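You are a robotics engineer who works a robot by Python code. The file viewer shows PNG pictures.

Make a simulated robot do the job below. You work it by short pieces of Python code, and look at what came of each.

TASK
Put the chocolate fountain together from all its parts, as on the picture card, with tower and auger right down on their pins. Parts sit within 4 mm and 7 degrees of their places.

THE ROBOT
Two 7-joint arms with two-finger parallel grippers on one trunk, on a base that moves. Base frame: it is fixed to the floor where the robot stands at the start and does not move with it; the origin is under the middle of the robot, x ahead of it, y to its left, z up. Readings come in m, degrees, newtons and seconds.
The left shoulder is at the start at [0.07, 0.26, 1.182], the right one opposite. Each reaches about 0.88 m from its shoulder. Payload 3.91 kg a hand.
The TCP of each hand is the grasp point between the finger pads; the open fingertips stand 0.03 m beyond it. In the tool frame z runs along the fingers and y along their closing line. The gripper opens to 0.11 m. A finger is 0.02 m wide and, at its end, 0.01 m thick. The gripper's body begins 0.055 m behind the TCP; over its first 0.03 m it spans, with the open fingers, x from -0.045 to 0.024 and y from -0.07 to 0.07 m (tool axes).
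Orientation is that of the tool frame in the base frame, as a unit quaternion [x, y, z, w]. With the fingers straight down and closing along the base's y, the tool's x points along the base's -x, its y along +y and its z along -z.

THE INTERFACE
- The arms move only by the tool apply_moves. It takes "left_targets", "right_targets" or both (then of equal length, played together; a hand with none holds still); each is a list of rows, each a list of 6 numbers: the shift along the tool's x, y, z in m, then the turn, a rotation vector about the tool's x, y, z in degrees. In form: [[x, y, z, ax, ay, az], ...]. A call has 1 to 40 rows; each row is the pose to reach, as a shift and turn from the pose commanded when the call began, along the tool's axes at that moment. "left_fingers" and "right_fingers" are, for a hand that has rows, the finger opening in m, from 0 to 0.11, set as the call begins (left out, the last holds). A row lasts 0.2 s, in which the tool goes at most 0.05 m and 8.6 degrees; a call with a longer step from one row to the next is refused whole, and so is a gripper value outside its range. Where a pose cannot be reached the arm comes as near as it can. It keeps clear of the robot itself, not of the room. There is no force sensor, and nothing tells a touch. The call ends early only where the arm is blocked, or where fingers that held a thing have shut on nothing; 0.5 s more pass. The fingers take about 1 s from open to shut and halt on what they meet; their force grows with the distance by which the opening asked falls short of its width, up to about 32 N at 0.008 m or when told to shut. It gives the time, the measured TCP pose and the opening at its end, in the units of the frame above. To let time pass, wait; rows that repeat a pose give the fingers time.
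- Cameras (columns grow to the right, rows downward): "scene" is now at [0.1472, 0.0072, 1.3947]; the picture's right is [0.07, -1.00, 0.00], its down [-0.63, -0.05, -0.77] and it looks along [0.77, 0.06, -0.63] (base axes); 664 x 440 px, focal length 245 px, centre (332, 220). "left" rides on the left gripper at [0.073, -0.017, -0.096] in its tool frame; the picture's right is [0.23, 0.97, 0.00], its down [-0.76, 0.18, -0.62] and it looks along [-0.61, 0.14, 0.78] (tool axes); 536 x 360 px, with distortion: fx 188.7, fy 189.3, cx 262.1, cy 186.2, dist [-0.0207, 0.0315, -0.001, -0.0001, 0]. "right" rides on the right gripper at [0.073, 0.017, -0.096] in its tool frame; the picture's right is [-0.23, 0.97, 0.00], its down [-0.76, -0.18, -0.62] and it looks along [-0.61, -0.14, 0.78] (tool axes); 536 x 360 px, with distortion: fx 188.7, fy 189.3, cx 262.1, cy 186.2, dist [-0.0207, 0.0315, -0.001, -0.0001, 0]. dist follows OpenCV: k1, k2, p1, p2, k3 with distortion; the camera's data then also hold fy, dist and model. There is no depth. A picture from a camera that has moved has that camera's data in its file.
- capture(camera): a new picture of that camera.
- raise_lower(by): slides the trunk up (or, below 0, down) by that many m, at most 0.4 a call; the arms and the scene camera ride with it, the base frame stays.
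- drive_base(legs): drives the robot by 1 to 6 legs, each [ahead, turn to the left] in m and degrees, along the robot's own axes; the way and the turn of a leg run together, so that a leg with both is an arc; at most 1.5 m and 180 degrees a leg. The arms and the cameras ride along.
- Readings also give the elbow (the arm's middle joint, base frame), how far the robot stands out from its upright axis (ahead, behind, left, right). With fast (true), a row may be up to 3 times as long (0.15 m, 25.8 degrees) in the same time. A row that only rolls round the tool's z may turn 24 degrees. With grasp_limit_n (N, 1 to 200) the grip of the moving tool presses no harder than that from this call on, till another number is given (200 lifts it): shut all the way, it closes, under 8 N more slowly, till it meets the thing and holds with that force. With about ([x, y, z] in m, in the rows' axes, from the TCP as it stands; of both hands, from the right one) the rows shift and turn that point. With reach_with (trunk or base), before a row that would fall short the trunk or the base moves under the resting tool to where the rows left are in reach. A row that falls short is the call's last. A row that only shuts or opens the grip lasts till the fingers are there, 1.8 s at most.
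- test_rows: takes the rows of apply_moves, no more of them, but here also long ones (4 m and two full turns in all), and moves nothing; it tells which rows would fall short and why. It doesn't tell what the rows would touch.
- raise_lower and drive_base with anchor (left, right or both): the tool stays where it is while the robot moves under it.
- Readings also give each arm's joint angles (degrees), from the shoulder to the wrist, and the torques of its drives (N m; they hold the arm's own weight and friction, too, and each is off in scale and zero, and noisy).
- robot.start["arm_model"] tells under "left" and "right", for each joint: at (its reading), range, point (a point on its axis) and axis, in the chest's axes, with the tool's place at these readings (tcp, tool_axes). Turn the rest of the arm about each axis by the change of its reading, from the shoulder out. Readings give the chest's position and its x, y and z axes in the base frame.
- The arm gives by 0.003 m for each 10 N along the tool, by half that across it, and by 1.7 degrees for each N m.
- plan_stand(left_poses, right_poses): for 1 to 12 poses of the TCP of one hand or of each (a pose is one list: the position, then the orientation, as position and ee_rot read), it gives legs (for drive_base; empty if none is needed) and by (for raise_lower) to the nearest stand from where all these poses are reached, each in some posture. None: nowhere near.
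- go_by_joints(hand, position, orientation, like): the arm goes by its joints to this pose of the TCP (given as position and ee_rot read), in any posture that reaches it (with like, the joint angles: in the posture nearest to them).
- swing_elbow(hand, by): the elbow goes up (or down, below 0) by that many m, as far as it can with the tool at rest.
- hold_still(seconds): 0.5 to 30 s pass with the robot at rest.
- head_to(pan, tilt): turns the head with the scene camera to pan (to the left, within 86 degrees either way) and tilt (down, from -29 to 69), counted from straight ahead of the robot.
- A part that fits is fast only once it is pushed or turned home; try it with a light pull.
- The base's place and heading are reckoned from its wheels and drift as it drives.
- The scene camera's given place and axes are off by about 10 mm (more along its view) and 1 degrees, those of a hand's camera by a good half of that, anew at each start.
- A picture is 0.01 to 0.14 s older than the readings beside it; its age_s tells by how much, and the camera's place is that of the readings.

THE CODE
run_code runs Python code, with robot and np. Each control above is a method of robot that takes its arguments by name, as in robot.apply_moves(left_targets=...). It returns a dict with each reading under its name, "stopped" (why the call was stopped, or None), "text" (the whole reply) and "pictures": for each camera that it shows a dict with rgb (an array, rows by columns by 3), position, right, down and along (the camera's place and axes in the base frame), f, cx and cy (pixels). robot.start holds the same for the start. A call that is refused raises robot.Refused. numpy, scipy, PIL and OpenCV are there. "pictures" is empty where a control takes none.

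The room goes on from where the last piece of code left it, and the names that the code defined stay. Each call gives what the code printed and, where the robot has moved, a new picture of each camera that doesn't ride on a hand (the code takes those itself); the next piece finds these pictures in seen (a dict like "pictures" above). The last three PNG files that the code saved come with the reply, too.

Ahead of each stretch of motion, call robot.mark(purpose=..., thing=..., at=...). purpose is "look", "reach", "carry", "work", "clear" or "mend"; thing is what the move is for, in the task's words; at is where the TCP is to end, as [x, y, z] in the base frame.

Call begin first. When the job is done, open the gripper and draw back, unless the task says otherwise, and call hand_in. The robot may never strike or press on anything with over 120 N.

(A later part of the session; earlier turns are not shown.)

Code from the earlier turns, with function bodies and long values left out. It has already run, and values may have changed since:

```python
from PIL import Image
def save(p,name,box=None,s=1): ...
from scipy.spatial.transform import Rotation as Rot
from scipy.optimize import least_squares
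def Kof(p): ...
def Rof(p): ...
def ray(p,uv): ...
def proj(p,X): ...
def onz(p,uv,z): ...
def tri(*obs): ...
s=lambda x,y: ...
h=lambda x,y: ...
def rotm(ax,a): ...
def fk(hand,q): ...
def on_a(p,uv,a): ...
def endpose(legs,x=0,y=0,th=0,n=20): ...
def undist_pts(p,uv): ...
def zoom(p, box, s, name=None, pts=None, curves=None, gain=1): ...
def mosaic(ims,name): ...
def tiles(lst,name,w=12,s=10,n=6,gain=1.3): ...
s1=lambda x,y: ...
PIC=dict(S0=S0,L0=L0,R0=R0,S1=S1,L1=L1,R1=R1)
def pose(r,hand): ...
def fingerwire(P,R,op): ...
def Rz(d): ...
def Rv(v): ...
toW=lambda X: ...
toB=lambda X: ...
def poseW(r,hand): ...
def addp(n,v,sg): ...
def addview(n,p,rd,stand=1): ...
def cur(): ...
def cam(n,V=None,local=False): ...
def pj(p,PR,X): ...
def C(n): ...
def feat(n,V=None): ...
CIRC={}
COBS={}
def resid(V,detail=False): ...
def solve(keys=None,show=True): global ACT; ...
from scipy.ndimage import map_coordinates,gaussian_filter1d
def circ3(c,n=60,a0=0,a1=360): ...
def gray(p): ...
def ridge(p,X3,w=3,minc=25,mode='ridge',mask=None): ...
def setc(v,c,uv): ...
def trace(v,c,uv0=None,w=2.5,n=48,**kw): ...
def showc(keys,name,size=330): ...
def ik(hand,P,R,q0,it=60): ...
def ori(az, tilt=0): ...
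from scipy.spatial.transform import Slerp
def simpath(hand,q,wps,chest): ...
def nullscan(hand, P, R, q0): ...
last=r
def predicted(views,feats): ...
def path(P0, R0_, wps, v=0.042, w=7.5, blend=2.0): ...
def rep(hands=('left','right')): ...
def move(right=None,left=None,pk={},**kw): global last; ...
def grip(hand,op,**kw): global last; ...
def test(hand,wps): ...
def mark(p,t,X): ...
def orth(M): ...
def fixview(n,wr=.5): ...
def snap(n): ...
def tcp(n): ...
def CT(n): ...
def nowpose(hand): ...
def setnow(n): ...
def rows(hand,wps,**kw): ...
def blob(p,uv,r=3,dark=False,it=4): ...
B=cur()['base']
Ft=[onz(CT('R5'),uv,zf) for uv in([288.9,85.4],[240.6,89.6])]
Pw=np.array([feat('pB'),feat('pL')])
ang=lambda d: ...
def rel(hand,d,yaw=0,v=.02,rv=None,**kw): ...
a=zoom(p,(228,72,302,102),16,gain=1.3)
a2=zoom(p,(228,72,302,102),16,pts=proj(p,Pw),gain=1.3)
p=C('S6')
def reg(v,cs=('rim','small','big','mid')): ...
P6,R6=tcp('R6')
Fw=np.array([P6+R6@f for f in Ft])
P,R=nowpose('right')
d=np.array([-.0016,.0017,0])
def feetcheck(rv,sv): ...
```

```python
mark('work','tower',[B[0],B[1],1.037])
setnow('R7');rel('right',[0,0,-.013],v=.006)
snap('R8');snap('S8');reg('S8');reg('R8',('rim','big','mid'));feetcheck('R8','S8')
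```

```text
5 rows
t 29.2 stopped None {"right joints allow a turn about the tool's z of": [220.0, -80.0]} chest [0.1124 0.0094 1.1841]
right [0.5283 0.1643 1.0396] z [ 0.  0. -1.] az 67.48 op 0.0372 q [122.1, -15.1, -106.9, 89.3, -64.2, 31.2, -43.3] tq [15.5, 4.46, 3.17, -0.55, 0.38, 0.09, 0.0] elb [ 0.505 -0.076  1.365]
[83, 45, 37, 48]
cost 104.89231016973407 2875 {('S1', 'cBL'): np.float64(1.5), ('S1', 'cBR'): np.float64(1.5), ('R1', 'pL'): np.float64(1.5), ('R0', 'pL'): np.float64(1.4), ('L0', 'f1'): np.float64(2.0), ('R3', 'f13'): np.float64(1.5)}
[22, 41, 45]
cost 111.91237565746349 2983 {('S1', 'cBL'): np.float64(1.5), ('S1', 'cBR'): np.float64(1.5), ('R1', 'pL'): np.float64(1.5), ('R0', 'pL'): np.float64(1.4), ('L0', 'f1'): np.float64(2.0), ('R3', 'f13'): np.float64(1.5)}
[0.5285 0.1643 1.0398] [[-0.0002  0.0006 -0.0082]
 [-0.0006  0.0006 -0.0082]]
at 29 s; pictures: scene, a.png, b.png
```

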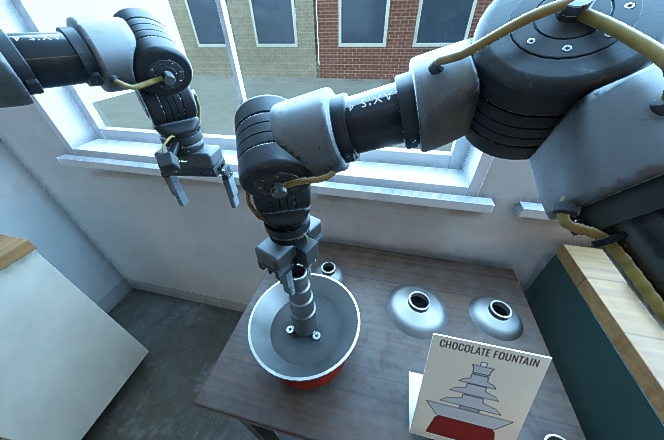

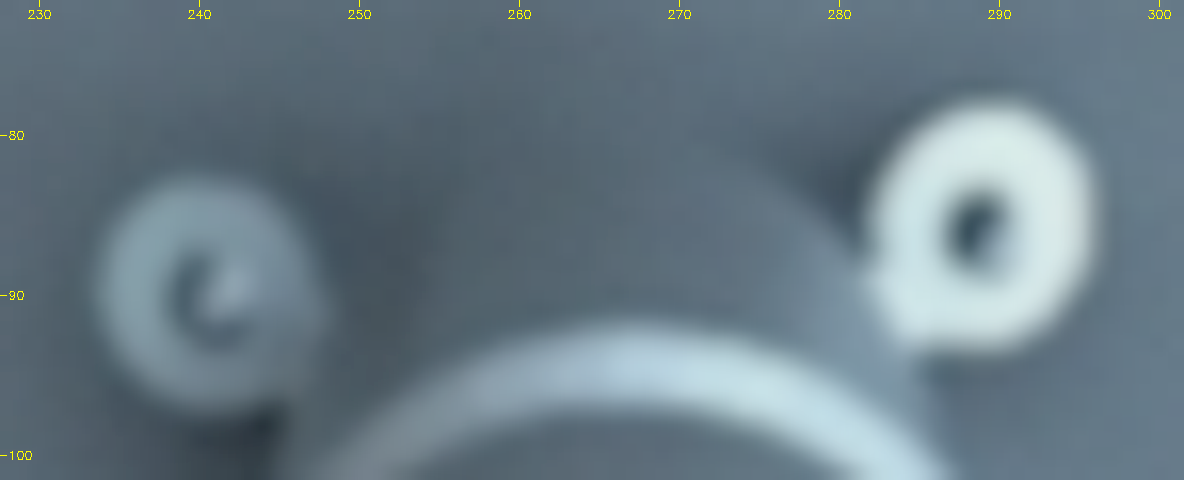

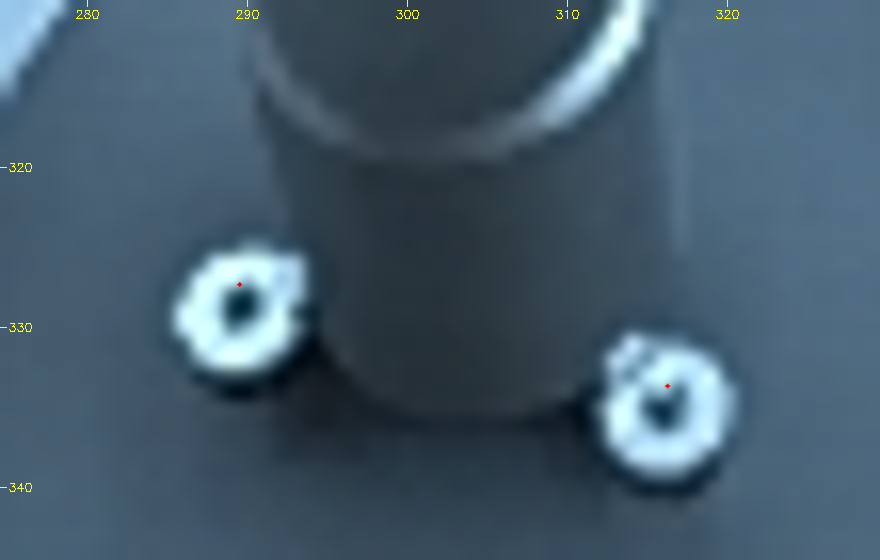

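```python
def edge(p,X3,w=2,minc=6,mask=None,sign=0):
    G=gray(p);q=proj(p,X3);t=np.gradient(q,axis=0);t/=np.linalg.norm(t,axis=1)[:,None];nr=np.c_[t[:,1],-t[:,0]]
    if ((q-q.mean(0))*nr).sum()<0: nr=-nr
    ss=np.arange(-w-1.5,w+1.51,.1);out=[]
    for a,n in zip(q,nr):
        if not(w+3<a[0]<G.shape[1]-w-3 and w+3<a[1]<G.shape[0]-w-3): continue
        if mask is not None and not mask(a): continue
        d=gaussian_filter1d(map_coordinates(G,[a[1]+ss*n[1],a[0]+ss*n[0]],order=1),6,order=1)[15:-15]*10
        d=np.abs(d) if sign==0 else d*sign;i=d.argmax()
        if d[i]>minc and 0<i<len(d)-1: out.append(a+n*ss[i+15])
    return np.array(out).reshape(-1,2)
for k in [k for k in COBS if k[0] in('S6','S7','S8','R6','R7','S3')]: del COBS[k]
addp('floor',[.84,.083],1);CIRC['floor']=lambda V:np.r_[V['base'],V['floor']]
for v in('S0','S1','S2','L0','R1','R2','R5'):
    uv=edge(C(v),circ3(CIRC['floor'](cur()),72),2,8,sign=1);print(v,len(uv),end=' ');setc(v,'floor',uv)
solve();showc([k for k in COBS if k[1]=='floor'],'a.png')
```

```text
S0 46 S1 37 S2 36 L0 32 R1 41 R2 33 R5 26 mS [ 0.0019 -0.0074 -0.0003 -0.27   -1.1157  0.4083] +- [0.0009 0.0009 0.0007 0.0779 0.0764 0.0571]
mL [-0.0051  0.      0.0023 -0.2013 -0.6109 -0.1877] +- [0.0003 0.0005 0.0008 0.1075 0.0918 0.0828]
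mR [-0.0045 -0.0021  0.0121  0.5903 -0.157   0.1875] +- [0.0002 0.0005 0.0007 0.0652 0.0619 0.064 ]
st0 [-0.0164  0.0056  2.1645] +- [0.0009 0.0013 0.0996]
fing [0.0101 0.0299 0.0003] +- [0.0002 0.0007 0.0002]
screw [ 0.0237  0.0249  0.0454 -0.0639  0.0001] +- [0.0005 0.0003 0.0005 0.0008 0.0002]
zt [0.7395] +- [0.0014]
base [0.5288 0.1638] +- [0.0004 0.0004]
pins [ 0.0369 -1.6225  0.8554  0.8539] +- [0.0002 0.2497 0.001  0.0011]
tFL [0.3549 0.3838] +- [0.0008 0.0008]
tFR [ 0.3408 -0.4287] +- [0.0009 0.0013]
tBL [0.9171 0.3758] +- [0.0014 0.001 ]
tBR [ 0.9038 -0.4375] +- [0.0022 0.0018]
cBL [ 0.4023 -0.0872] +- [0.0006 0.0006]
cBR [ 0.3995 -0.2692] +- [0.0007 0.0009]
cTL [ 0.4978 -0.0884  0.975 ] +- [0.0012 0.0008 0.0022]
aug [0.7515 0.2898 0.9853] +- [0.0017 0.0012 0.002 ]
rim [0.8812 0.1222] +- [0.001  0.0002]
tower [ 0.5645 -0.3635  0.9427  0.0171] +- [0.0005 0.0006 0.001  0.0001]
small [0.7651 0.1657 0.776  0.0211] +- [0.0007 0.0005 0.0012 0.0001]
big [ 0.6922 -0.1143  0.7855  0.0274] +- [0.0006 0.0006 0.0013 0.0001]
mid [ 0.7136 -0.3318  0.7792  0.0242] +- [0.0007 0.0008 0.0013 0.0001]
crown [ 0.4244 -0.3594  0.7662  0.0272] +- [0.0006 0.0007 0.0012 0.0001]
st2 [0.0001 0.0003 0.2219] +- [0.0006 0.0009 0.0814]
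feet [6.3309 0.0076] +- [0.5856 0.0015]
floor [0.8389 0.0844] +- [0.001  0.0002]
cost 142.2152351848622 2263 {('S1', 'cBL'): np.float64(1.4), ('S1', 'cBR'): np.float64(1.5), ('R1', 'pL'): np.float64(1.8), ('L0', 'drive'): np.float64(1.3), ('R0', 'pL'): np.float64(1.3), ('L0', 'f1'): np.float64(2.0), ('R3', 'f13'): np.float64(1.6), ('R2', 'floor'): np.float64(1.3)}
at 29 s; pictures: a.png
```

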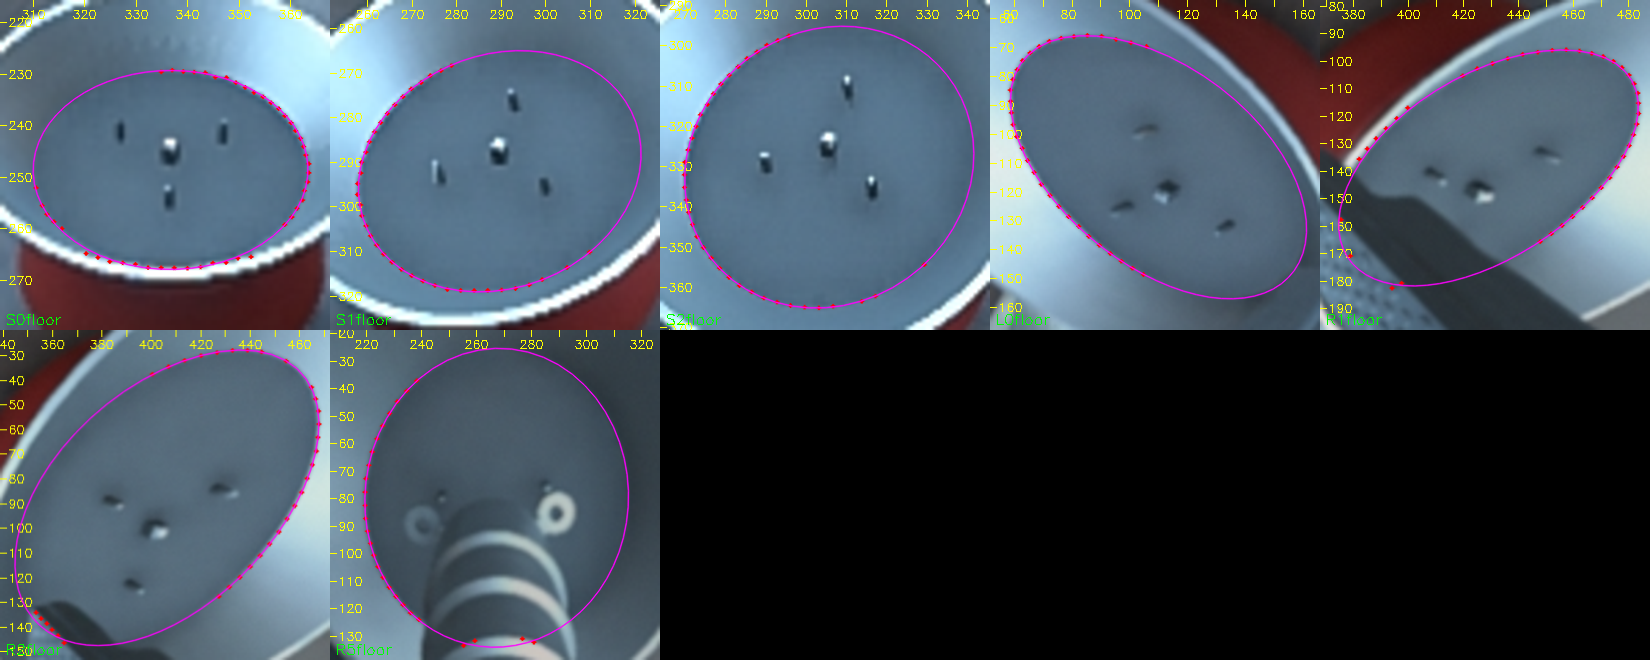

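```python
V=cur();G=V['big'];M=V['mid'];Sm=V['small'];B=V['base']
def prof(p,c,lst): return [proj(p,circ3([c[0],c[1],c[2]+dz,r_])) for dz,r_ in lst]
mosaic([zoom(PIC['L1'],(0,45,80,115),8,curves=prof(C('L1'),G,[(0,.029),(-.016,.029),(0,.0258)])),zoom(PIC['S2'],(400,284,440,320),14,curves=prof(C('S2'),G,[(-.016,.029)])),zoom(PIC['R5'],(365,120,410,160),12,curves=prof(C('R5'),G,[(-.016,.029)]))],'a.png')
def tiergrasp(c,az,tilt=52,fw=.015,up=.0125):
    return np.array([c[0],c[1],c[2]+up])-fw*np.array([np.cos(np.radians(az)),np.sin(np.radians(az)),0]),ori(az,tilt)
Pg,Rg=tiergrasp(G,80);print(Pg)
wp=[([B[0],B[1],1.11],None),([.62,0.0,1.07],ori(74,26)),(Pg+[0,0,.17],Rg),(Pg+[0,0,.06],Rg)]
ch=toW(last['chest position']);HD=7.3
def sim(hand,wps):
    R=poseW(last,hand)[1];l=[]
    for w in wps:
        R=w[1] if w[1] is not None else R;l.append((np.array(w[0]),R))
    q=np.array(last[hand+'_joint angles']);p,R,_,_=fk(hand,q);ch=toW(last['chest position'])
    for P2,R2 in l:
        P2=(P2-ch)@Rz(HD);R2=Rz(-HD)@R2;sl=Slerp([0,1],Rot.from_matrix([R,R2]));me=0
        for t in np.linspace(0,1,12)[1:]: q,e=ik(hand,p+(P2-p)*t,sl(t).as_matrix(),q);me=max(me,e)
        p,R=P2,R2;pts=fk(hand,q)[2]@Rz(HD).T+ch;print(q.round(0),round(me,4),'elb',pts[3].round(2),'w',pts[4].round(2),pts[5].round(2))
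full=wp+[(Pg,Rg),(Pg+[0,0,.32],Rg),tiergrasp([B[0],B[1],1.12],72),tiergrasp([B[0],B[1],.945],72)]
sim('right',full);test('right',full)
```

```text
[ 0.6896 -0.1291  0.798 ]
[ 130.  -14. -105.   85.  -67.   40.  -48.] 0.0 elb [ 0.48 -0.08  1.41] w [0.48 0.15 1.36] [0.53 0.16 1.3 ]
[ 119.   27. -107.  115.  -51.   11.  -62.] 0.0 elb [ 0.54 -0.34  1.35] w [ 0.57 -0.11  1.31] [ 0.6  -0.08  1.24]
[  97.   55. -111.  107.  -24.   16. -105.] 0.0 elb [ 0.49 -0.5   1.2 ] w [ 0.63 -0.33  1.14] [ 0.66 -0.28  1.08]
[  83.   51. -114.   99.  -14.   15. -113.] 0.0 elb [ 0.5  -0.48  1.14] w [ 0.64 -0.33  1.03] [ 0.66 -0.28  0.97]
[  76.   48. -115.   92.   -9.   16. -117.] 0.0 elb [ 0.51 -0.47  1.11] w [ 0.64 -0.33  0.97] [ 0.66 -0.28  0.91]
[ 114.   56. -105.  108.  -36.   26.  -92.] 0.0 elb [ 0.47 -0.5   1.27] w [ 0.62 -0.32  1.28] [ 0.66 -0.28  1.23]
[119.  14. -98. 127. -40. -19. -39.] 0.0 elb [ 0.55 -0.26  1.36] w [ 0.48 -0.04  1.31] [0.48 0.01 1.25]
[  94.   13. -109.  125.  -28.  -40.  -64.] 0.0 elb [ 0.59 -0.25  1.2 ] w [ 0.51 -0.04  1.13] [0.48 0.01 1.07]
every row is in reach
at 29 s; pictures: scene, a.png
```

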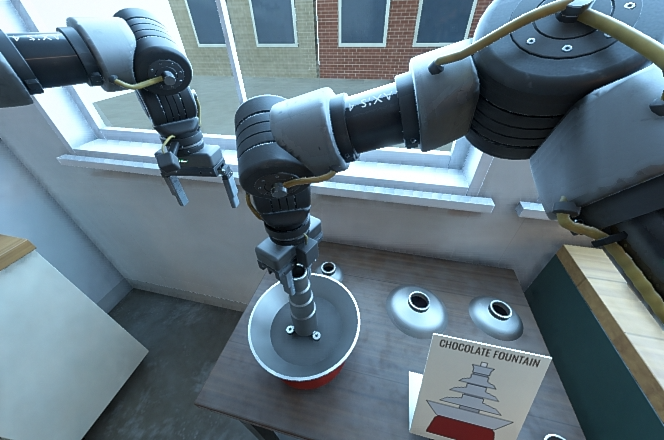

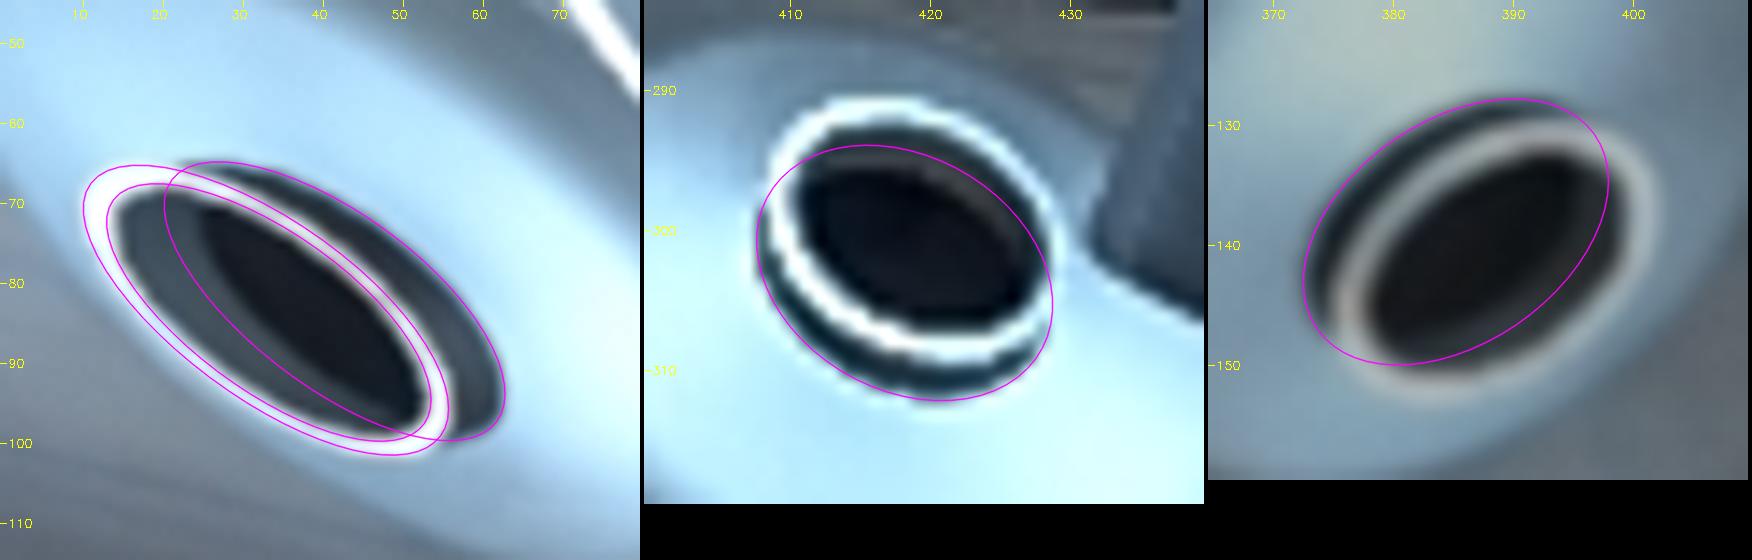

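```python
mark('clear','tower',[B[0],B[1],1.11])
grip('right',.085)
mark('reach','large tier',Pg)
move(right=[([B[0],B[1],1.115],None,.03),([.63,0.0,1.08],ori(74,26)),(Pg+[0,0,.17],Rg),(Pg+[0,0,.05],Rg,.035)])
snap('R9');snap('S9');p=C('R9')
addp('top',[B[0],B[1],1.043,.0171],1);CIRC['top']=lambda V:np.r_[V['top'][:3],V['tower'][3]]
zoom(p,(0,0,536,300),2.5,'a.png',curves=[proj(p,circ3(G))])
p=C('S9');zoom(p,(270,250,335,345),9,'b.png',curves=[proj(p,circ3(cur()['top']))]);
```

```text
t 30.1 stopped None {"right joints allow a turn about the tool's z of": [220.0, -80.0]} chest [0.1127 0.0097 1.1839]
right [0.5283 0.1643 1.0365] z [ 0.    -0.002 -1.   ] az 67.48 op 0.0848 q [121.7, -15.0, -107.0, 89.6, -64.1, 30.8, -43.2] tq [19.23, 6.72, 5.18, -1.41, 0.05, -0.1, 0.06] elb [ 0.508 -0.073  1.362]
18 rows
t 34.1 stopped None {"right joints allow a turn about the tool's z of": [300.0, -70.0]} chest [0.1142 0.0107 1.1834]
right [ 0.6897 -0.1283  0.8444] z [ 0.1333  0.7761 -0.6164] az 80.24 op 0.0848 q [81.8, 50.7, -114.3, 97.9, -13.6, 14.7, -114.5] tq [20.8, 1.36, 7.02, 3.23, 1.62, 0.24, -0.01] elb [ 0.507 -0.482  1.134]
at 34 s; pictures: scene, a.png, b.png
```

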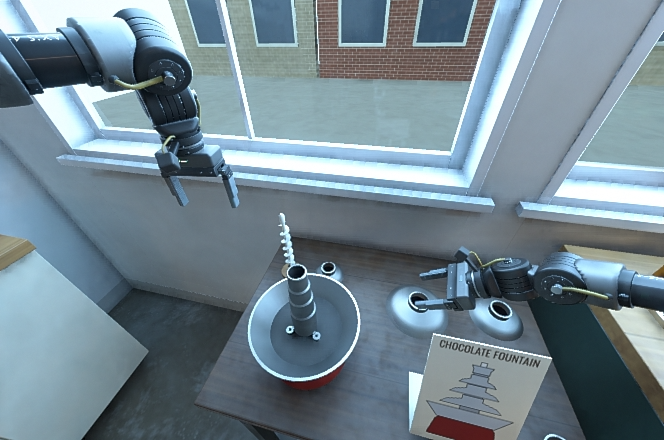

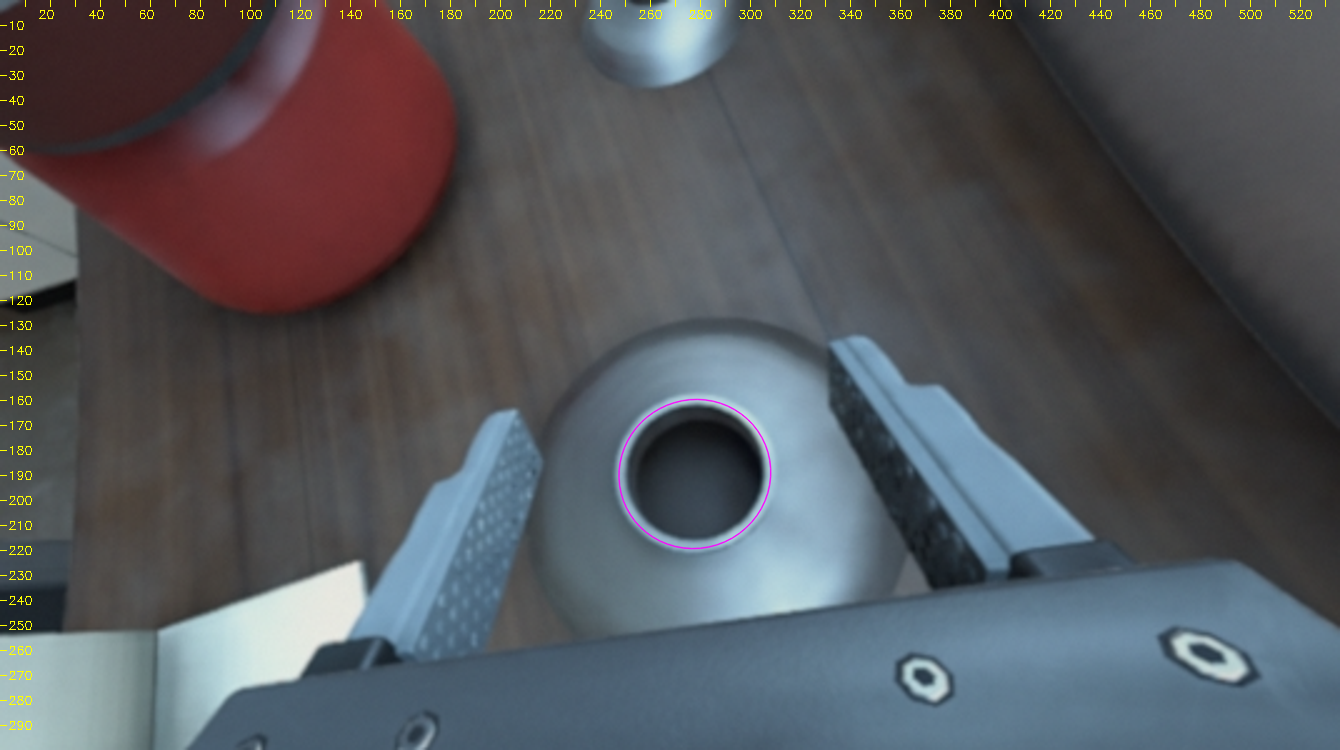

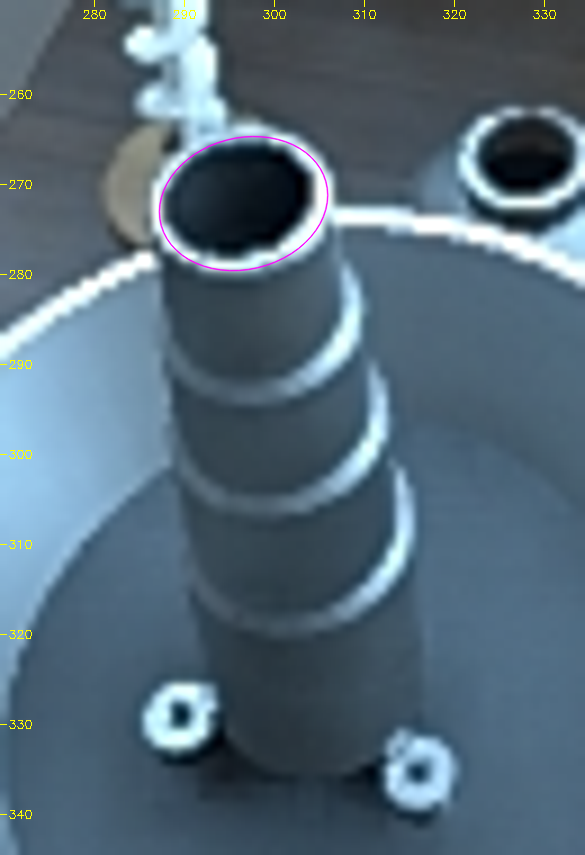

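```python
print(trace('R9','big',w=2.5,minc=12,n=72),trace('S9','rim',w=2,n=90),trace('S9','top',w=2),trace('S9','small',w=2))
addp('top',[B[0],B[1],1.0428],np.array([.001,.001,.0007]))
for i,(z,r_) in enumerate(((1.003,.0205),(.963,.0237),(.922,.0268))):
    addp('step%d'%i,[z,r_],1);CIRC['step%d'%i]=(lambda V,i=i:np.r_[V['top'][:2],V['step%d'%i]])
    CIRC['tstep%d'%i]=(lambda V,i=i:np.r_[V['tower'][:2],V['step%d'%i]+[V['tower'][2]-V['top'][2],0]])
    setc('S9','step%d'%i,ridge(C('S9'),circ3(CIRC['step%d'%i](cur()),30,120,270),2,10))
    setc('R2','tstep%d'%i,ridge(C('R2'),circ3(CIRC['tstep%d'%i](cur()),20,35,95),2.5,15))
    setc('R3','tstep%d'%i,ridge(C('R3'),circ3(CIRC['tstep%d'%i](cur()),20,15,105),2.5,15))
solve(['vR9','vS9','big','top','step0','step1','step2'])
G=cur()['big'];Pg,Rg=tiergrasp(G,80,up=.013);setnow('R9');print(tcp('R9')[0],Pg)
move(right=[(Pg,Rg,.02)])
snap('R10');p=C('R10');zoom(p,(160,100,400,270),5,'a.png',curves=[proj(p,circ3(G))]);
```

```text
70 85 44 47
big [ 0.6922 -0.1143  0.7854  0.0273] +- [0.0002 0.0003 0.0003 0.0001]
top [0.5288 0.1642 1.0431] +- [0.0004 0.0003 0.0006]
step0 [1.0047 0.02  ] +- [0.0007 0.0001]
step1 [0.9666 0.0231] +- [0.0007 0.0001]
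step2 [0.9217 0.0261] +- [0.0008 0.0002]
cost 141.67755627949433 2564 {('S1', 'cBL'): np.float64(1.4), ('S1', 'cBR'): np.float64(1.5), ('R1', 'pL'): np.float64(1.8), ('L0', 'drive'): np.float64(1.3), ('R0', 'pL'): np.float64(1.3), ('L0', 'f1'): np.float64(2.0), ('R3', 'f13'): np.float64(1.6), ('R2', 'floor'): np.float64(1.3)}
[ 0.6897 -0.1289  0.8446] [ 0.6896 -0.1291  0.7984]
5 rows
t 35.4 stopped None {"right joints allow a turn about the tool's z of": [310.0, -60.0]} chest [0.1142 0.0105 1.1831]
right [ 0.6905 -0.1284  0.8009] z [ 0.1362  0.7747 -0.6175] az 80.08 op 0.0848 q [77.1, 48.1, -116.2, 92.8, -9.0, 15.7, -117.0] tq [21.19, 2.04, 6.67, 3.17, 1.62, 0.26, -0.07] elb [ 0.51  -0.467  1.108]
at 35 s; pictures: scene, a.png
```

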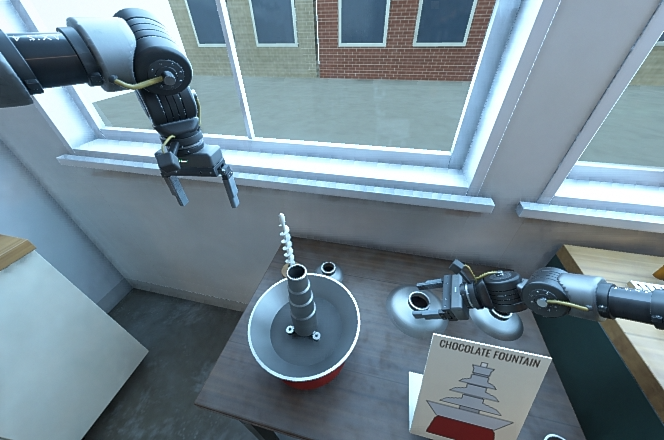

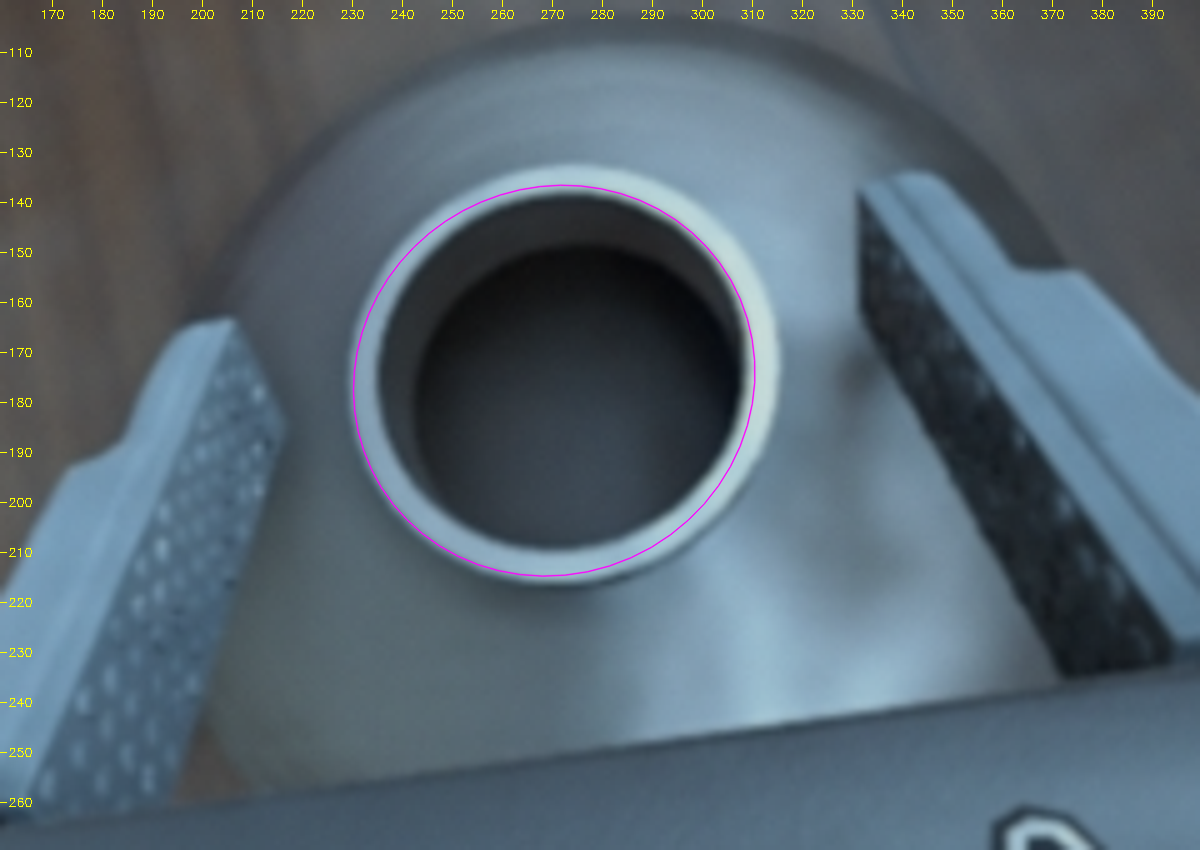

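```python
def ringfit(p,c0,ri,ro,w=3,a0=0,a1=360,fixz=None,name=None,minc=4,mask=None):
    # bright horizontal ring: centre from its inner and outer edges; mean radius held fixed
    c=np.array(c0[:3],float);rm=(ri+ro)/2;hw=(ro-ri)/2
    for ww in(w,1.5):
        ui=edge(p,circ3(np.r_[c,rm-hw],90,a0,a1),ww,minc,mask,1);uo=edge(p,circ3(np.r_[c,rm+hw],90,a0,a1),ww,minc,mask,-1)
        uv=np.vstack([ui,uo]);sg=np.r_[-np.ones(len(ui)),np.ones(len(uo))];D=np.array([ray(p,q)[1] for q in uv]);o=p['position']
        def f(x):
            X=o+D*((x[2]-o[2])/D[:,2])[:,None]
            return np.r_[(np.linalg.norm(X[:,:2]-x[:2],axis=1)-rm-x[4]-sg*x[3])*1000,(x[3]-hw)*3000,((x[2]-fixz) if fixz is not None else x[4])*1e5]
        r=least_squares(f,np.r_[c[:2],c[2] if fixz is None else fixz,hw,0],loss='soft_l1',f_scale=.15,x_scale=1e-3);c=r.x[:3];hw=r.x[3];rm+=r.x[4]
    print('ring',c,'ri,ro',round(rm-hw,4),round(rm+hw,4),len(ui),len(uo),'mad mm',np.median(np.abs(r.fun)).round(2))
    if name:
        q=proj(p,circ3(np.r_[c,ro]));b=(*(q.min(0)-20),*(q.max(0)+20));zoom(p,b,int(850/(b[2]-b[0])),name,pts=uv)
    return c
c=ringfit(C('R10'),G,.0258,.0288);print(c-tcp('R10')[0])
dz=np.clip((c-tcp('R10')[0])[2]+.013,-.003,0)
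R=nowpose('right')[1];row=np.r_[np.array([0,0,dz])@R,0,0,0].tolist()
last=robot.apply_moves(right_targets=[row]*4,right_fingers=0,grasp_limit_n=20);rep(['right'])
snap('R11');c=ringfit(C('R11'),G,.0258,.0288,name='a.png');P,R=tcp('R11');print(c-P,(c-P)@R)
```

```text
ring [ 0.6937 -0.1134  0.7845] ri,ro 0.0253 0.0293 90 90 mad mm 0.07
[ 0.0031  0.0152 -0.0153]
t 36.7 stopped None {"right joints allow a turn about the tool's z of": [310.0, -60.0]} chest [0.1142 0.0106 1.1831]
right [ 0.6886 -0.1309  0.7981] z [ 0.1414  0.7739 -0.6173] az 79.61 op 0.0661 q [76.7, 48.1, -116.1, 92.7, -8.7, 15.2, -116.9] tq [20.56, 1.9, 6.53, 3.04, 1.48, 0.38, 0.0] elb [ 0.511 -0.467  1.106]
ring [ 0.6918 -0.1143  0.7849] ri,ro 0.0253 0.0293 90 90 mad mm 0.07
[ 0.0026  0.0151 -0.0127] [-0.0005 -0.0002  0.0199]
at 37 s; pictures: scene, a.png
```

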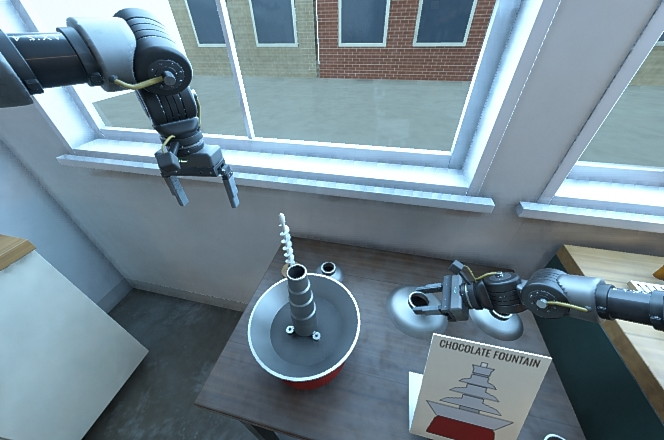

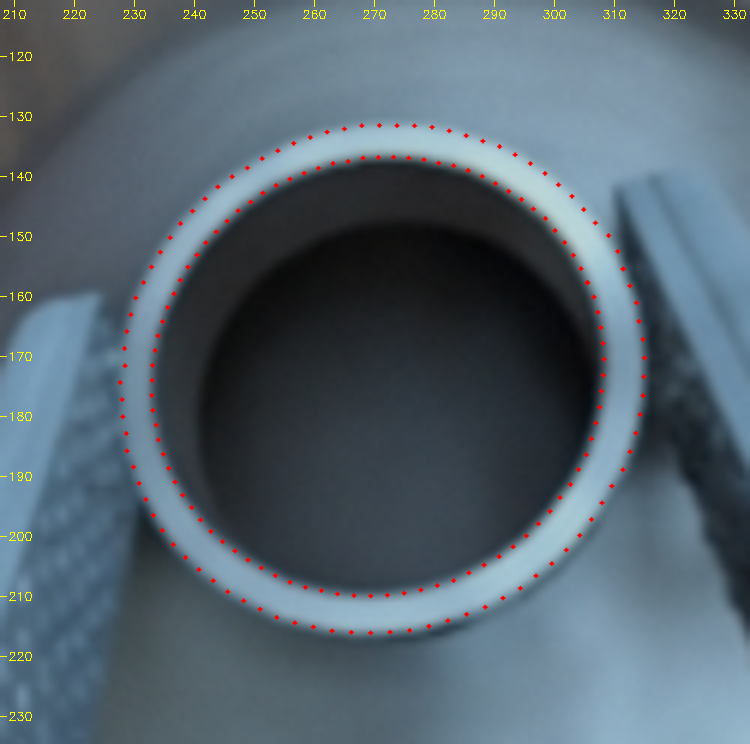

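```python
snap('R11');c=ringfit(C('R11'),G,.0253,.0293);P,R=tcp('R11');cT=(c-P)@R;upT=R[2].copy();print(cT,upT)
zoom(PIC['R11'],(180,110,370,260),4,'b.png')
TOP=cur()['top'].copy();setnow('R11')
Rp=Rz(-8)@R
at=lambda z:np.array([TOP[0],TOP[1],z])-Rp@cT
mark('carry','large tier',at(.94))
move(right=[(P+[0,0,.06],R,.025),([.665,-.07,1.09],R),([.59,.04,1.135],Rz(-5)@R),(at(1.112),Rp,.035)])
snap('R12');p=C('R12');P,R=tcp('R12');c=ringfit(p,P+R@cT,.0253,.0293);print((c-P)@R)
zoom(p,(180,110,370,260),5,'a.png',curves=[proj(p,circ3(CIRC['top'](cur())))]);
```

```text
ring [ 0.6918 -0.1143  0.7849] ri,ro 0.0253 0.0293 90 90 mad mm 0.07
[-0.0005 -0.0002  0.0199] [ 0.7876 -0.0004 -0.6162]
18 rows
t 41.1 stopped None {"right joints allow a turn about the tool's z of": [210.0, -130.0]} chest [0.1131 0.0098 1.1833]
right [0.5222 0.149  1.1247] z [ 0.2468  0.749  -0.6149] az 71.91 op 0.058 q [119.7, 13.4, -98.9, 127.9, -38.7, -20.2, -38.4] tq [19.46, 2.66, 7.0, -1.75, 1.32, -0.8, -0.01] elb [ 0.55  -0.255  1.365]
ring [0.527  0.1639 1.1123] ri,ro 0.0254 0.0292 88 62 mad mm 0.06
[-0.0005 -0.0002  0.0199]
at 41 s; pictures: scene, b.png, a.png
```

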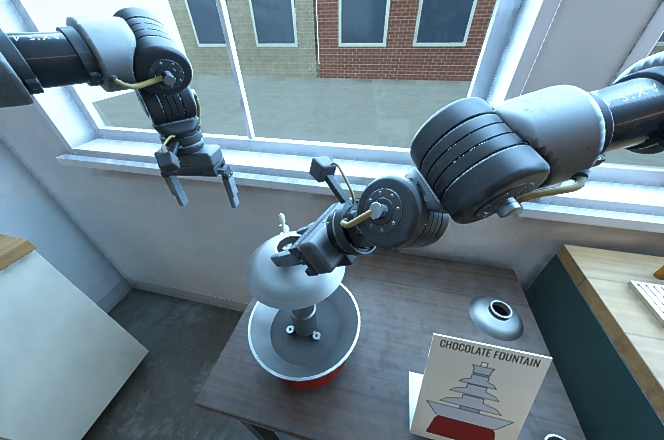

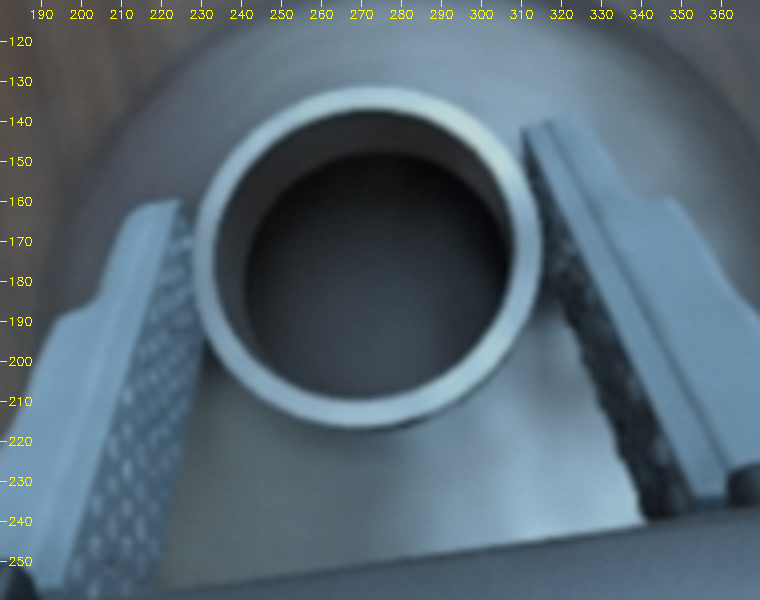

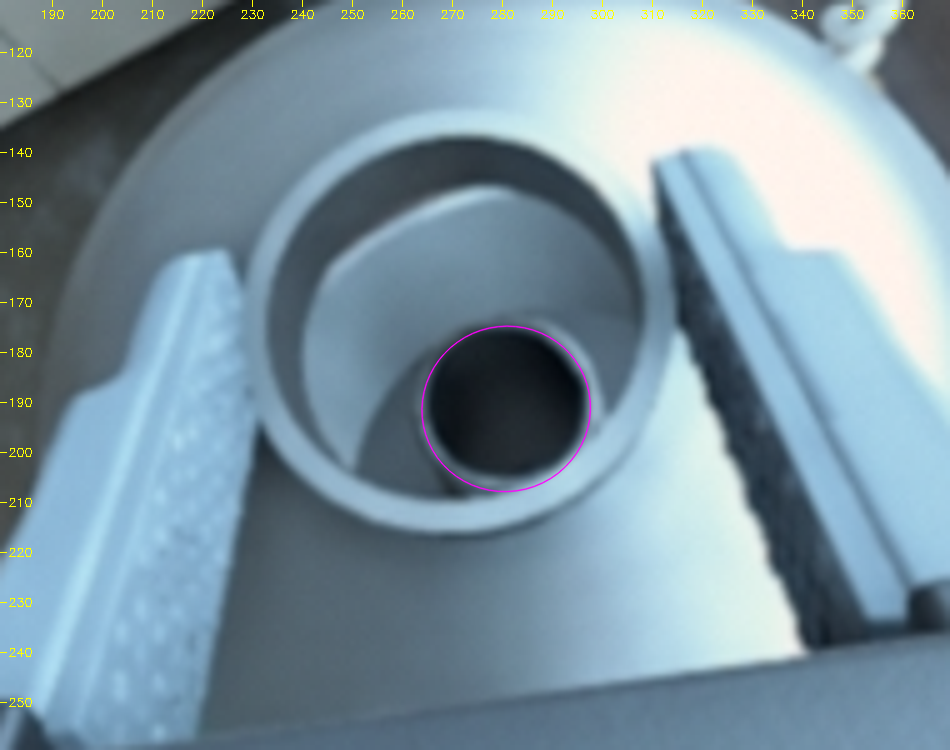

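```python
def circfit(p,c0,sign,w=3,a0=0,a1=360,minc=4,mask=None,free='r'):
    c=np.array(c0,float)
    for ww in(w,1.5):
        uv=edge(p,circ3(c,90,a0,a1),ww,minc,mask,sign);D=np.array([ray(p,q)[1] for q in uv]);o=p['position']
        def f(x):
            X=o+D*((x[2]-o[2])/D[:,2])[:,None]
            return np.r_[(np.linalg.norm(X[:,:2]-x[:2],axis=1)-x[3])*1000,(x[2]-c0[2])*(0 if free=='z' else 1e5),(x[3]-c0[3])*(0 if free=='r' else 1e5)]
        r=least_squares(f,c,loss='soft_l1',f_scale=.15,x_scale=1e-3);c=r.x
    print('circle',c,len(uv),'mad mm',np.median(np.abs(r.fun)).round(2));return c
t=circfit(p,np.r_[TOP,.0151],1)
setnow('R12');rel('right',np.r_[t[:2]-c[:2],.992-c[2]],v=.025)
snap('R13');p=C('R13');P,R=tcp('R13');c=P+R@cT;print(c,R@upT)
t=circfit(p,np.r_[TOP,t[3]],1,w=6,free='z');print(t[:3]-c)
zoom(p,(180,30,370,240),4.5,'a.png',curves=[proj(p,circ3(t)),proj(p,circ3(np.r_[c,.0253]))]);
```

```text
circle [0.5295 0.165  1.0431 0.016 ] 89 mad mm 0.38
7 rows
t 42.8 stopped None {"right joints allow a turn about the tool's z of": [220.0, -120.0]} chest [0.1133 0.0096 1.1832]
right [0.5252 0.1507 1.0042] z [ 0.2451  0.7491 -0.6155] az 71.96 op 0.058 q [102.0, 11.8, -106.1, 127.1, -32.8, -35.6, -53.6] tq [21.53, 1.27, 7.56, 1.0, 1.51, -0.65, 0.01] elb [ 0.59  -0.241  1.251]
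[0.5304 0.1654 0.9917] [-0.0011  0.0001  1.    ]
circle [0.5288 0.1655 1.0426 0.016 ] 90 mad mm 0.01
[-0.0015  0.0001  0.0509]
at 43 s; pictures: scene, a.png
```

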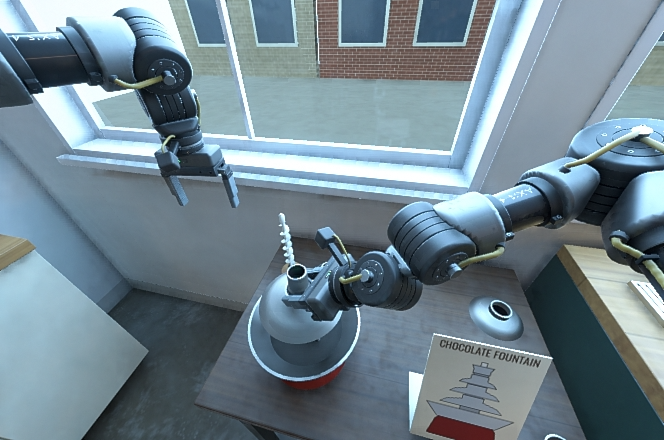

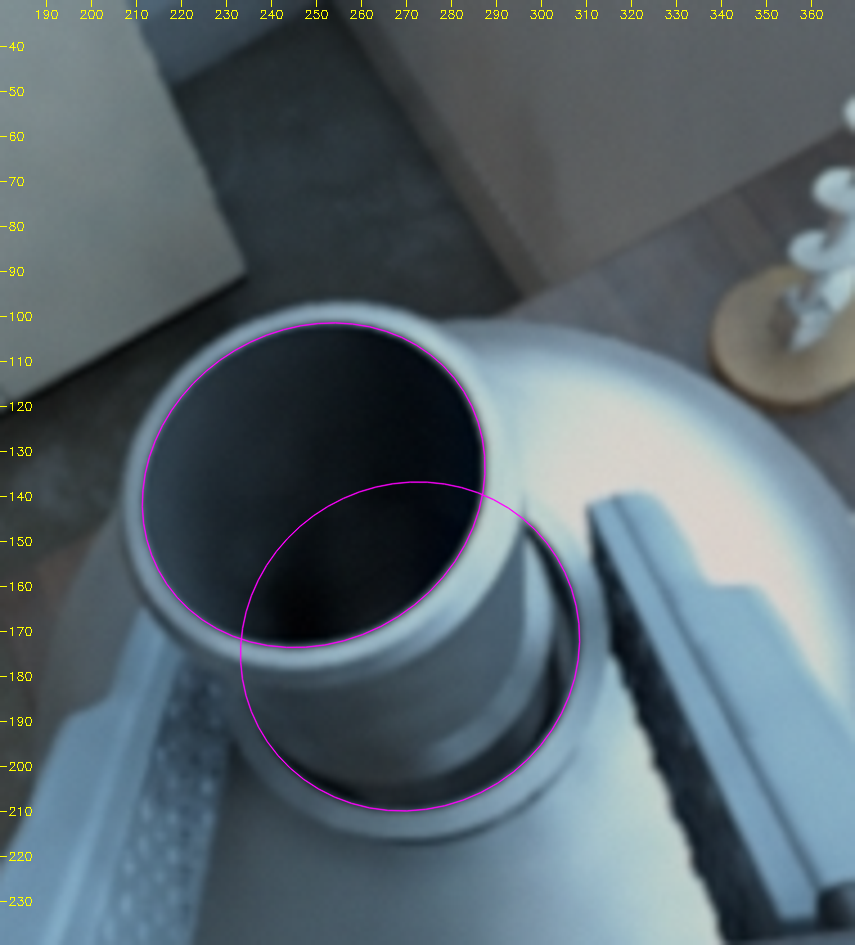

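```python
setnow('R13');d=np.r_[(t[:2]-c[:2]),0]
move(right=[(P+d+[0,0,-.002],R,.004),(P+d+[0,0,-.016],R,.006)],pk=dict(blend=1))
snap('R14');p=C('R14');P,R=tcp('R14');c=P+R@cT;print(c,R@upT)
t=circfit(p,np.r_[TOP,.016],1,w=6,free='z');print(t[:3]-c)
zoom(p,(160,30,370,240),4.2,'a.png',curves=[proj(p,circ3(t)),proj(p,circ3(np.r_[c,.0253]))]);
```

```text
4 rows
t 43.9 stopped None {"right joints allow a turn about the tool's z of": [230.0, -120.0]} chest [0.1135 0.0095 1.1832]
right [0.5226 0.1488 0.9886] z [ 0.2451  0.7491 -0.6155] az 71.96 op 0.058 q [100.0, 11.7, -107.8, 126.9, -30.7, -37.4, -56.2] tq [21.38, 1.27, 7.64, 1.32, 1.64, -0.59, -0.02] elb [ 0.591 -0.242  1.242]
[0.5284 0.1633 0.9756] [-0.0012  0.0005  1.    ]
circle [0.5282 0.1644 1.0429 0.016 ] 90 mad mm 0.03
[-0.0002  0.001   0.0672]
at 44 s; pictures: scene, a.png
```

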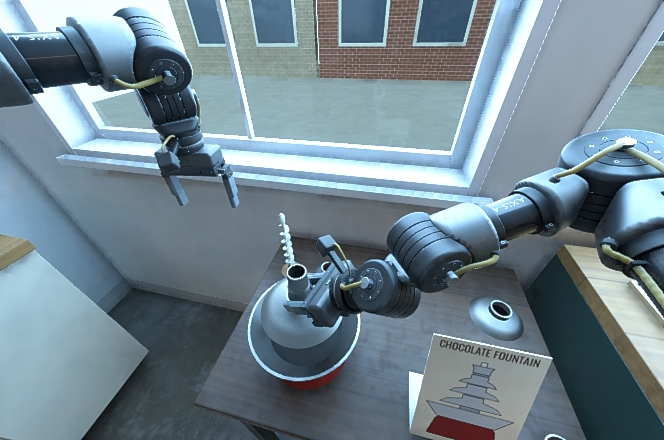

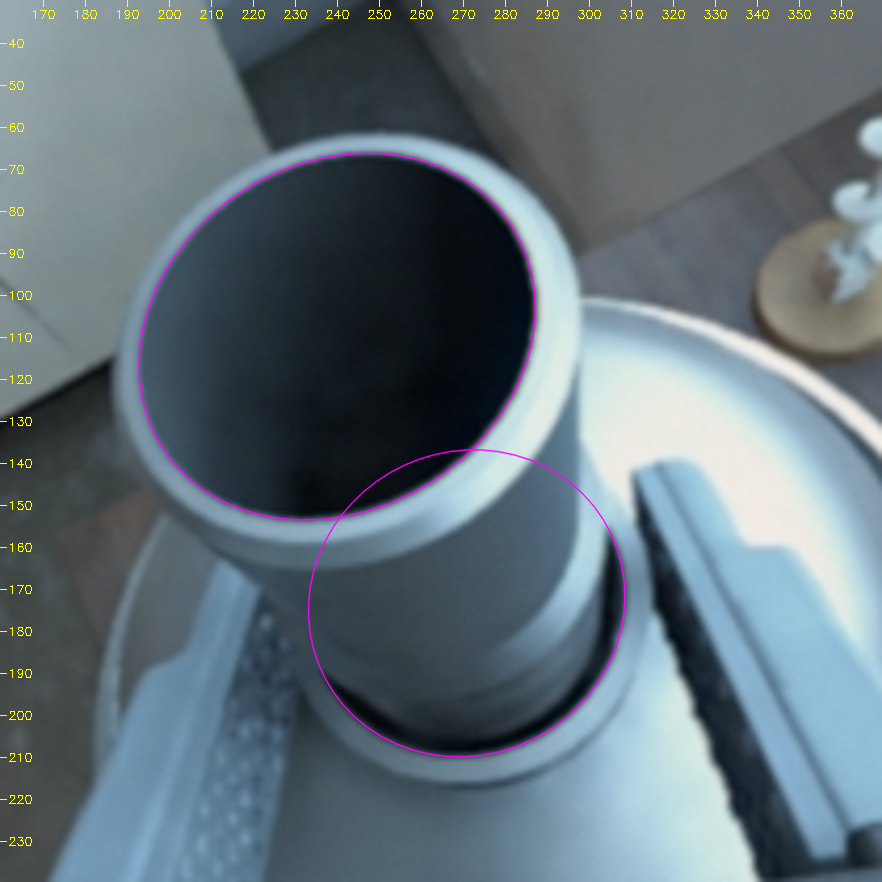

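```python
setnow('R14');rel('right',[-.0001,.0007,.938-c[2]],v=.012)
snap('R15');snap('S15');p=C('R15');P,R=tcp('R15');c=P+R@cT;print(c,R@upT)
zoom(p,(130,0,400,260),3.5,'a.png',curves=[proj(p,circ3(np.r_[c,.0253]))]);
zoom(PIC['S15'],(235,235,400,395),5,'b.png');
```

```text
6 rows
t 45.4 stopped None {"right joints allow a turn about the tool's z of": [240.0, -110.0]} chest [0.1142 0.0099 1.1835]
right [0.5237 0.1504 0.9542] z [ 0.2451  0.7491 -0.6155] az 71.96 op 0.058 q [93.6, 12.2, -109.2, 124.8, -27.1, -40.1, -63.9] tq [19.35, 0.73, 5.38, 1.94, 0.67, -0.27, -0.04] elb [ 0.592 -0.242  1.199]
[0.5282 0.1651 0.9413] [-0.0014 -0.0012  1.    ]
at 45 s; pictures: scene, a.png, b.png
```

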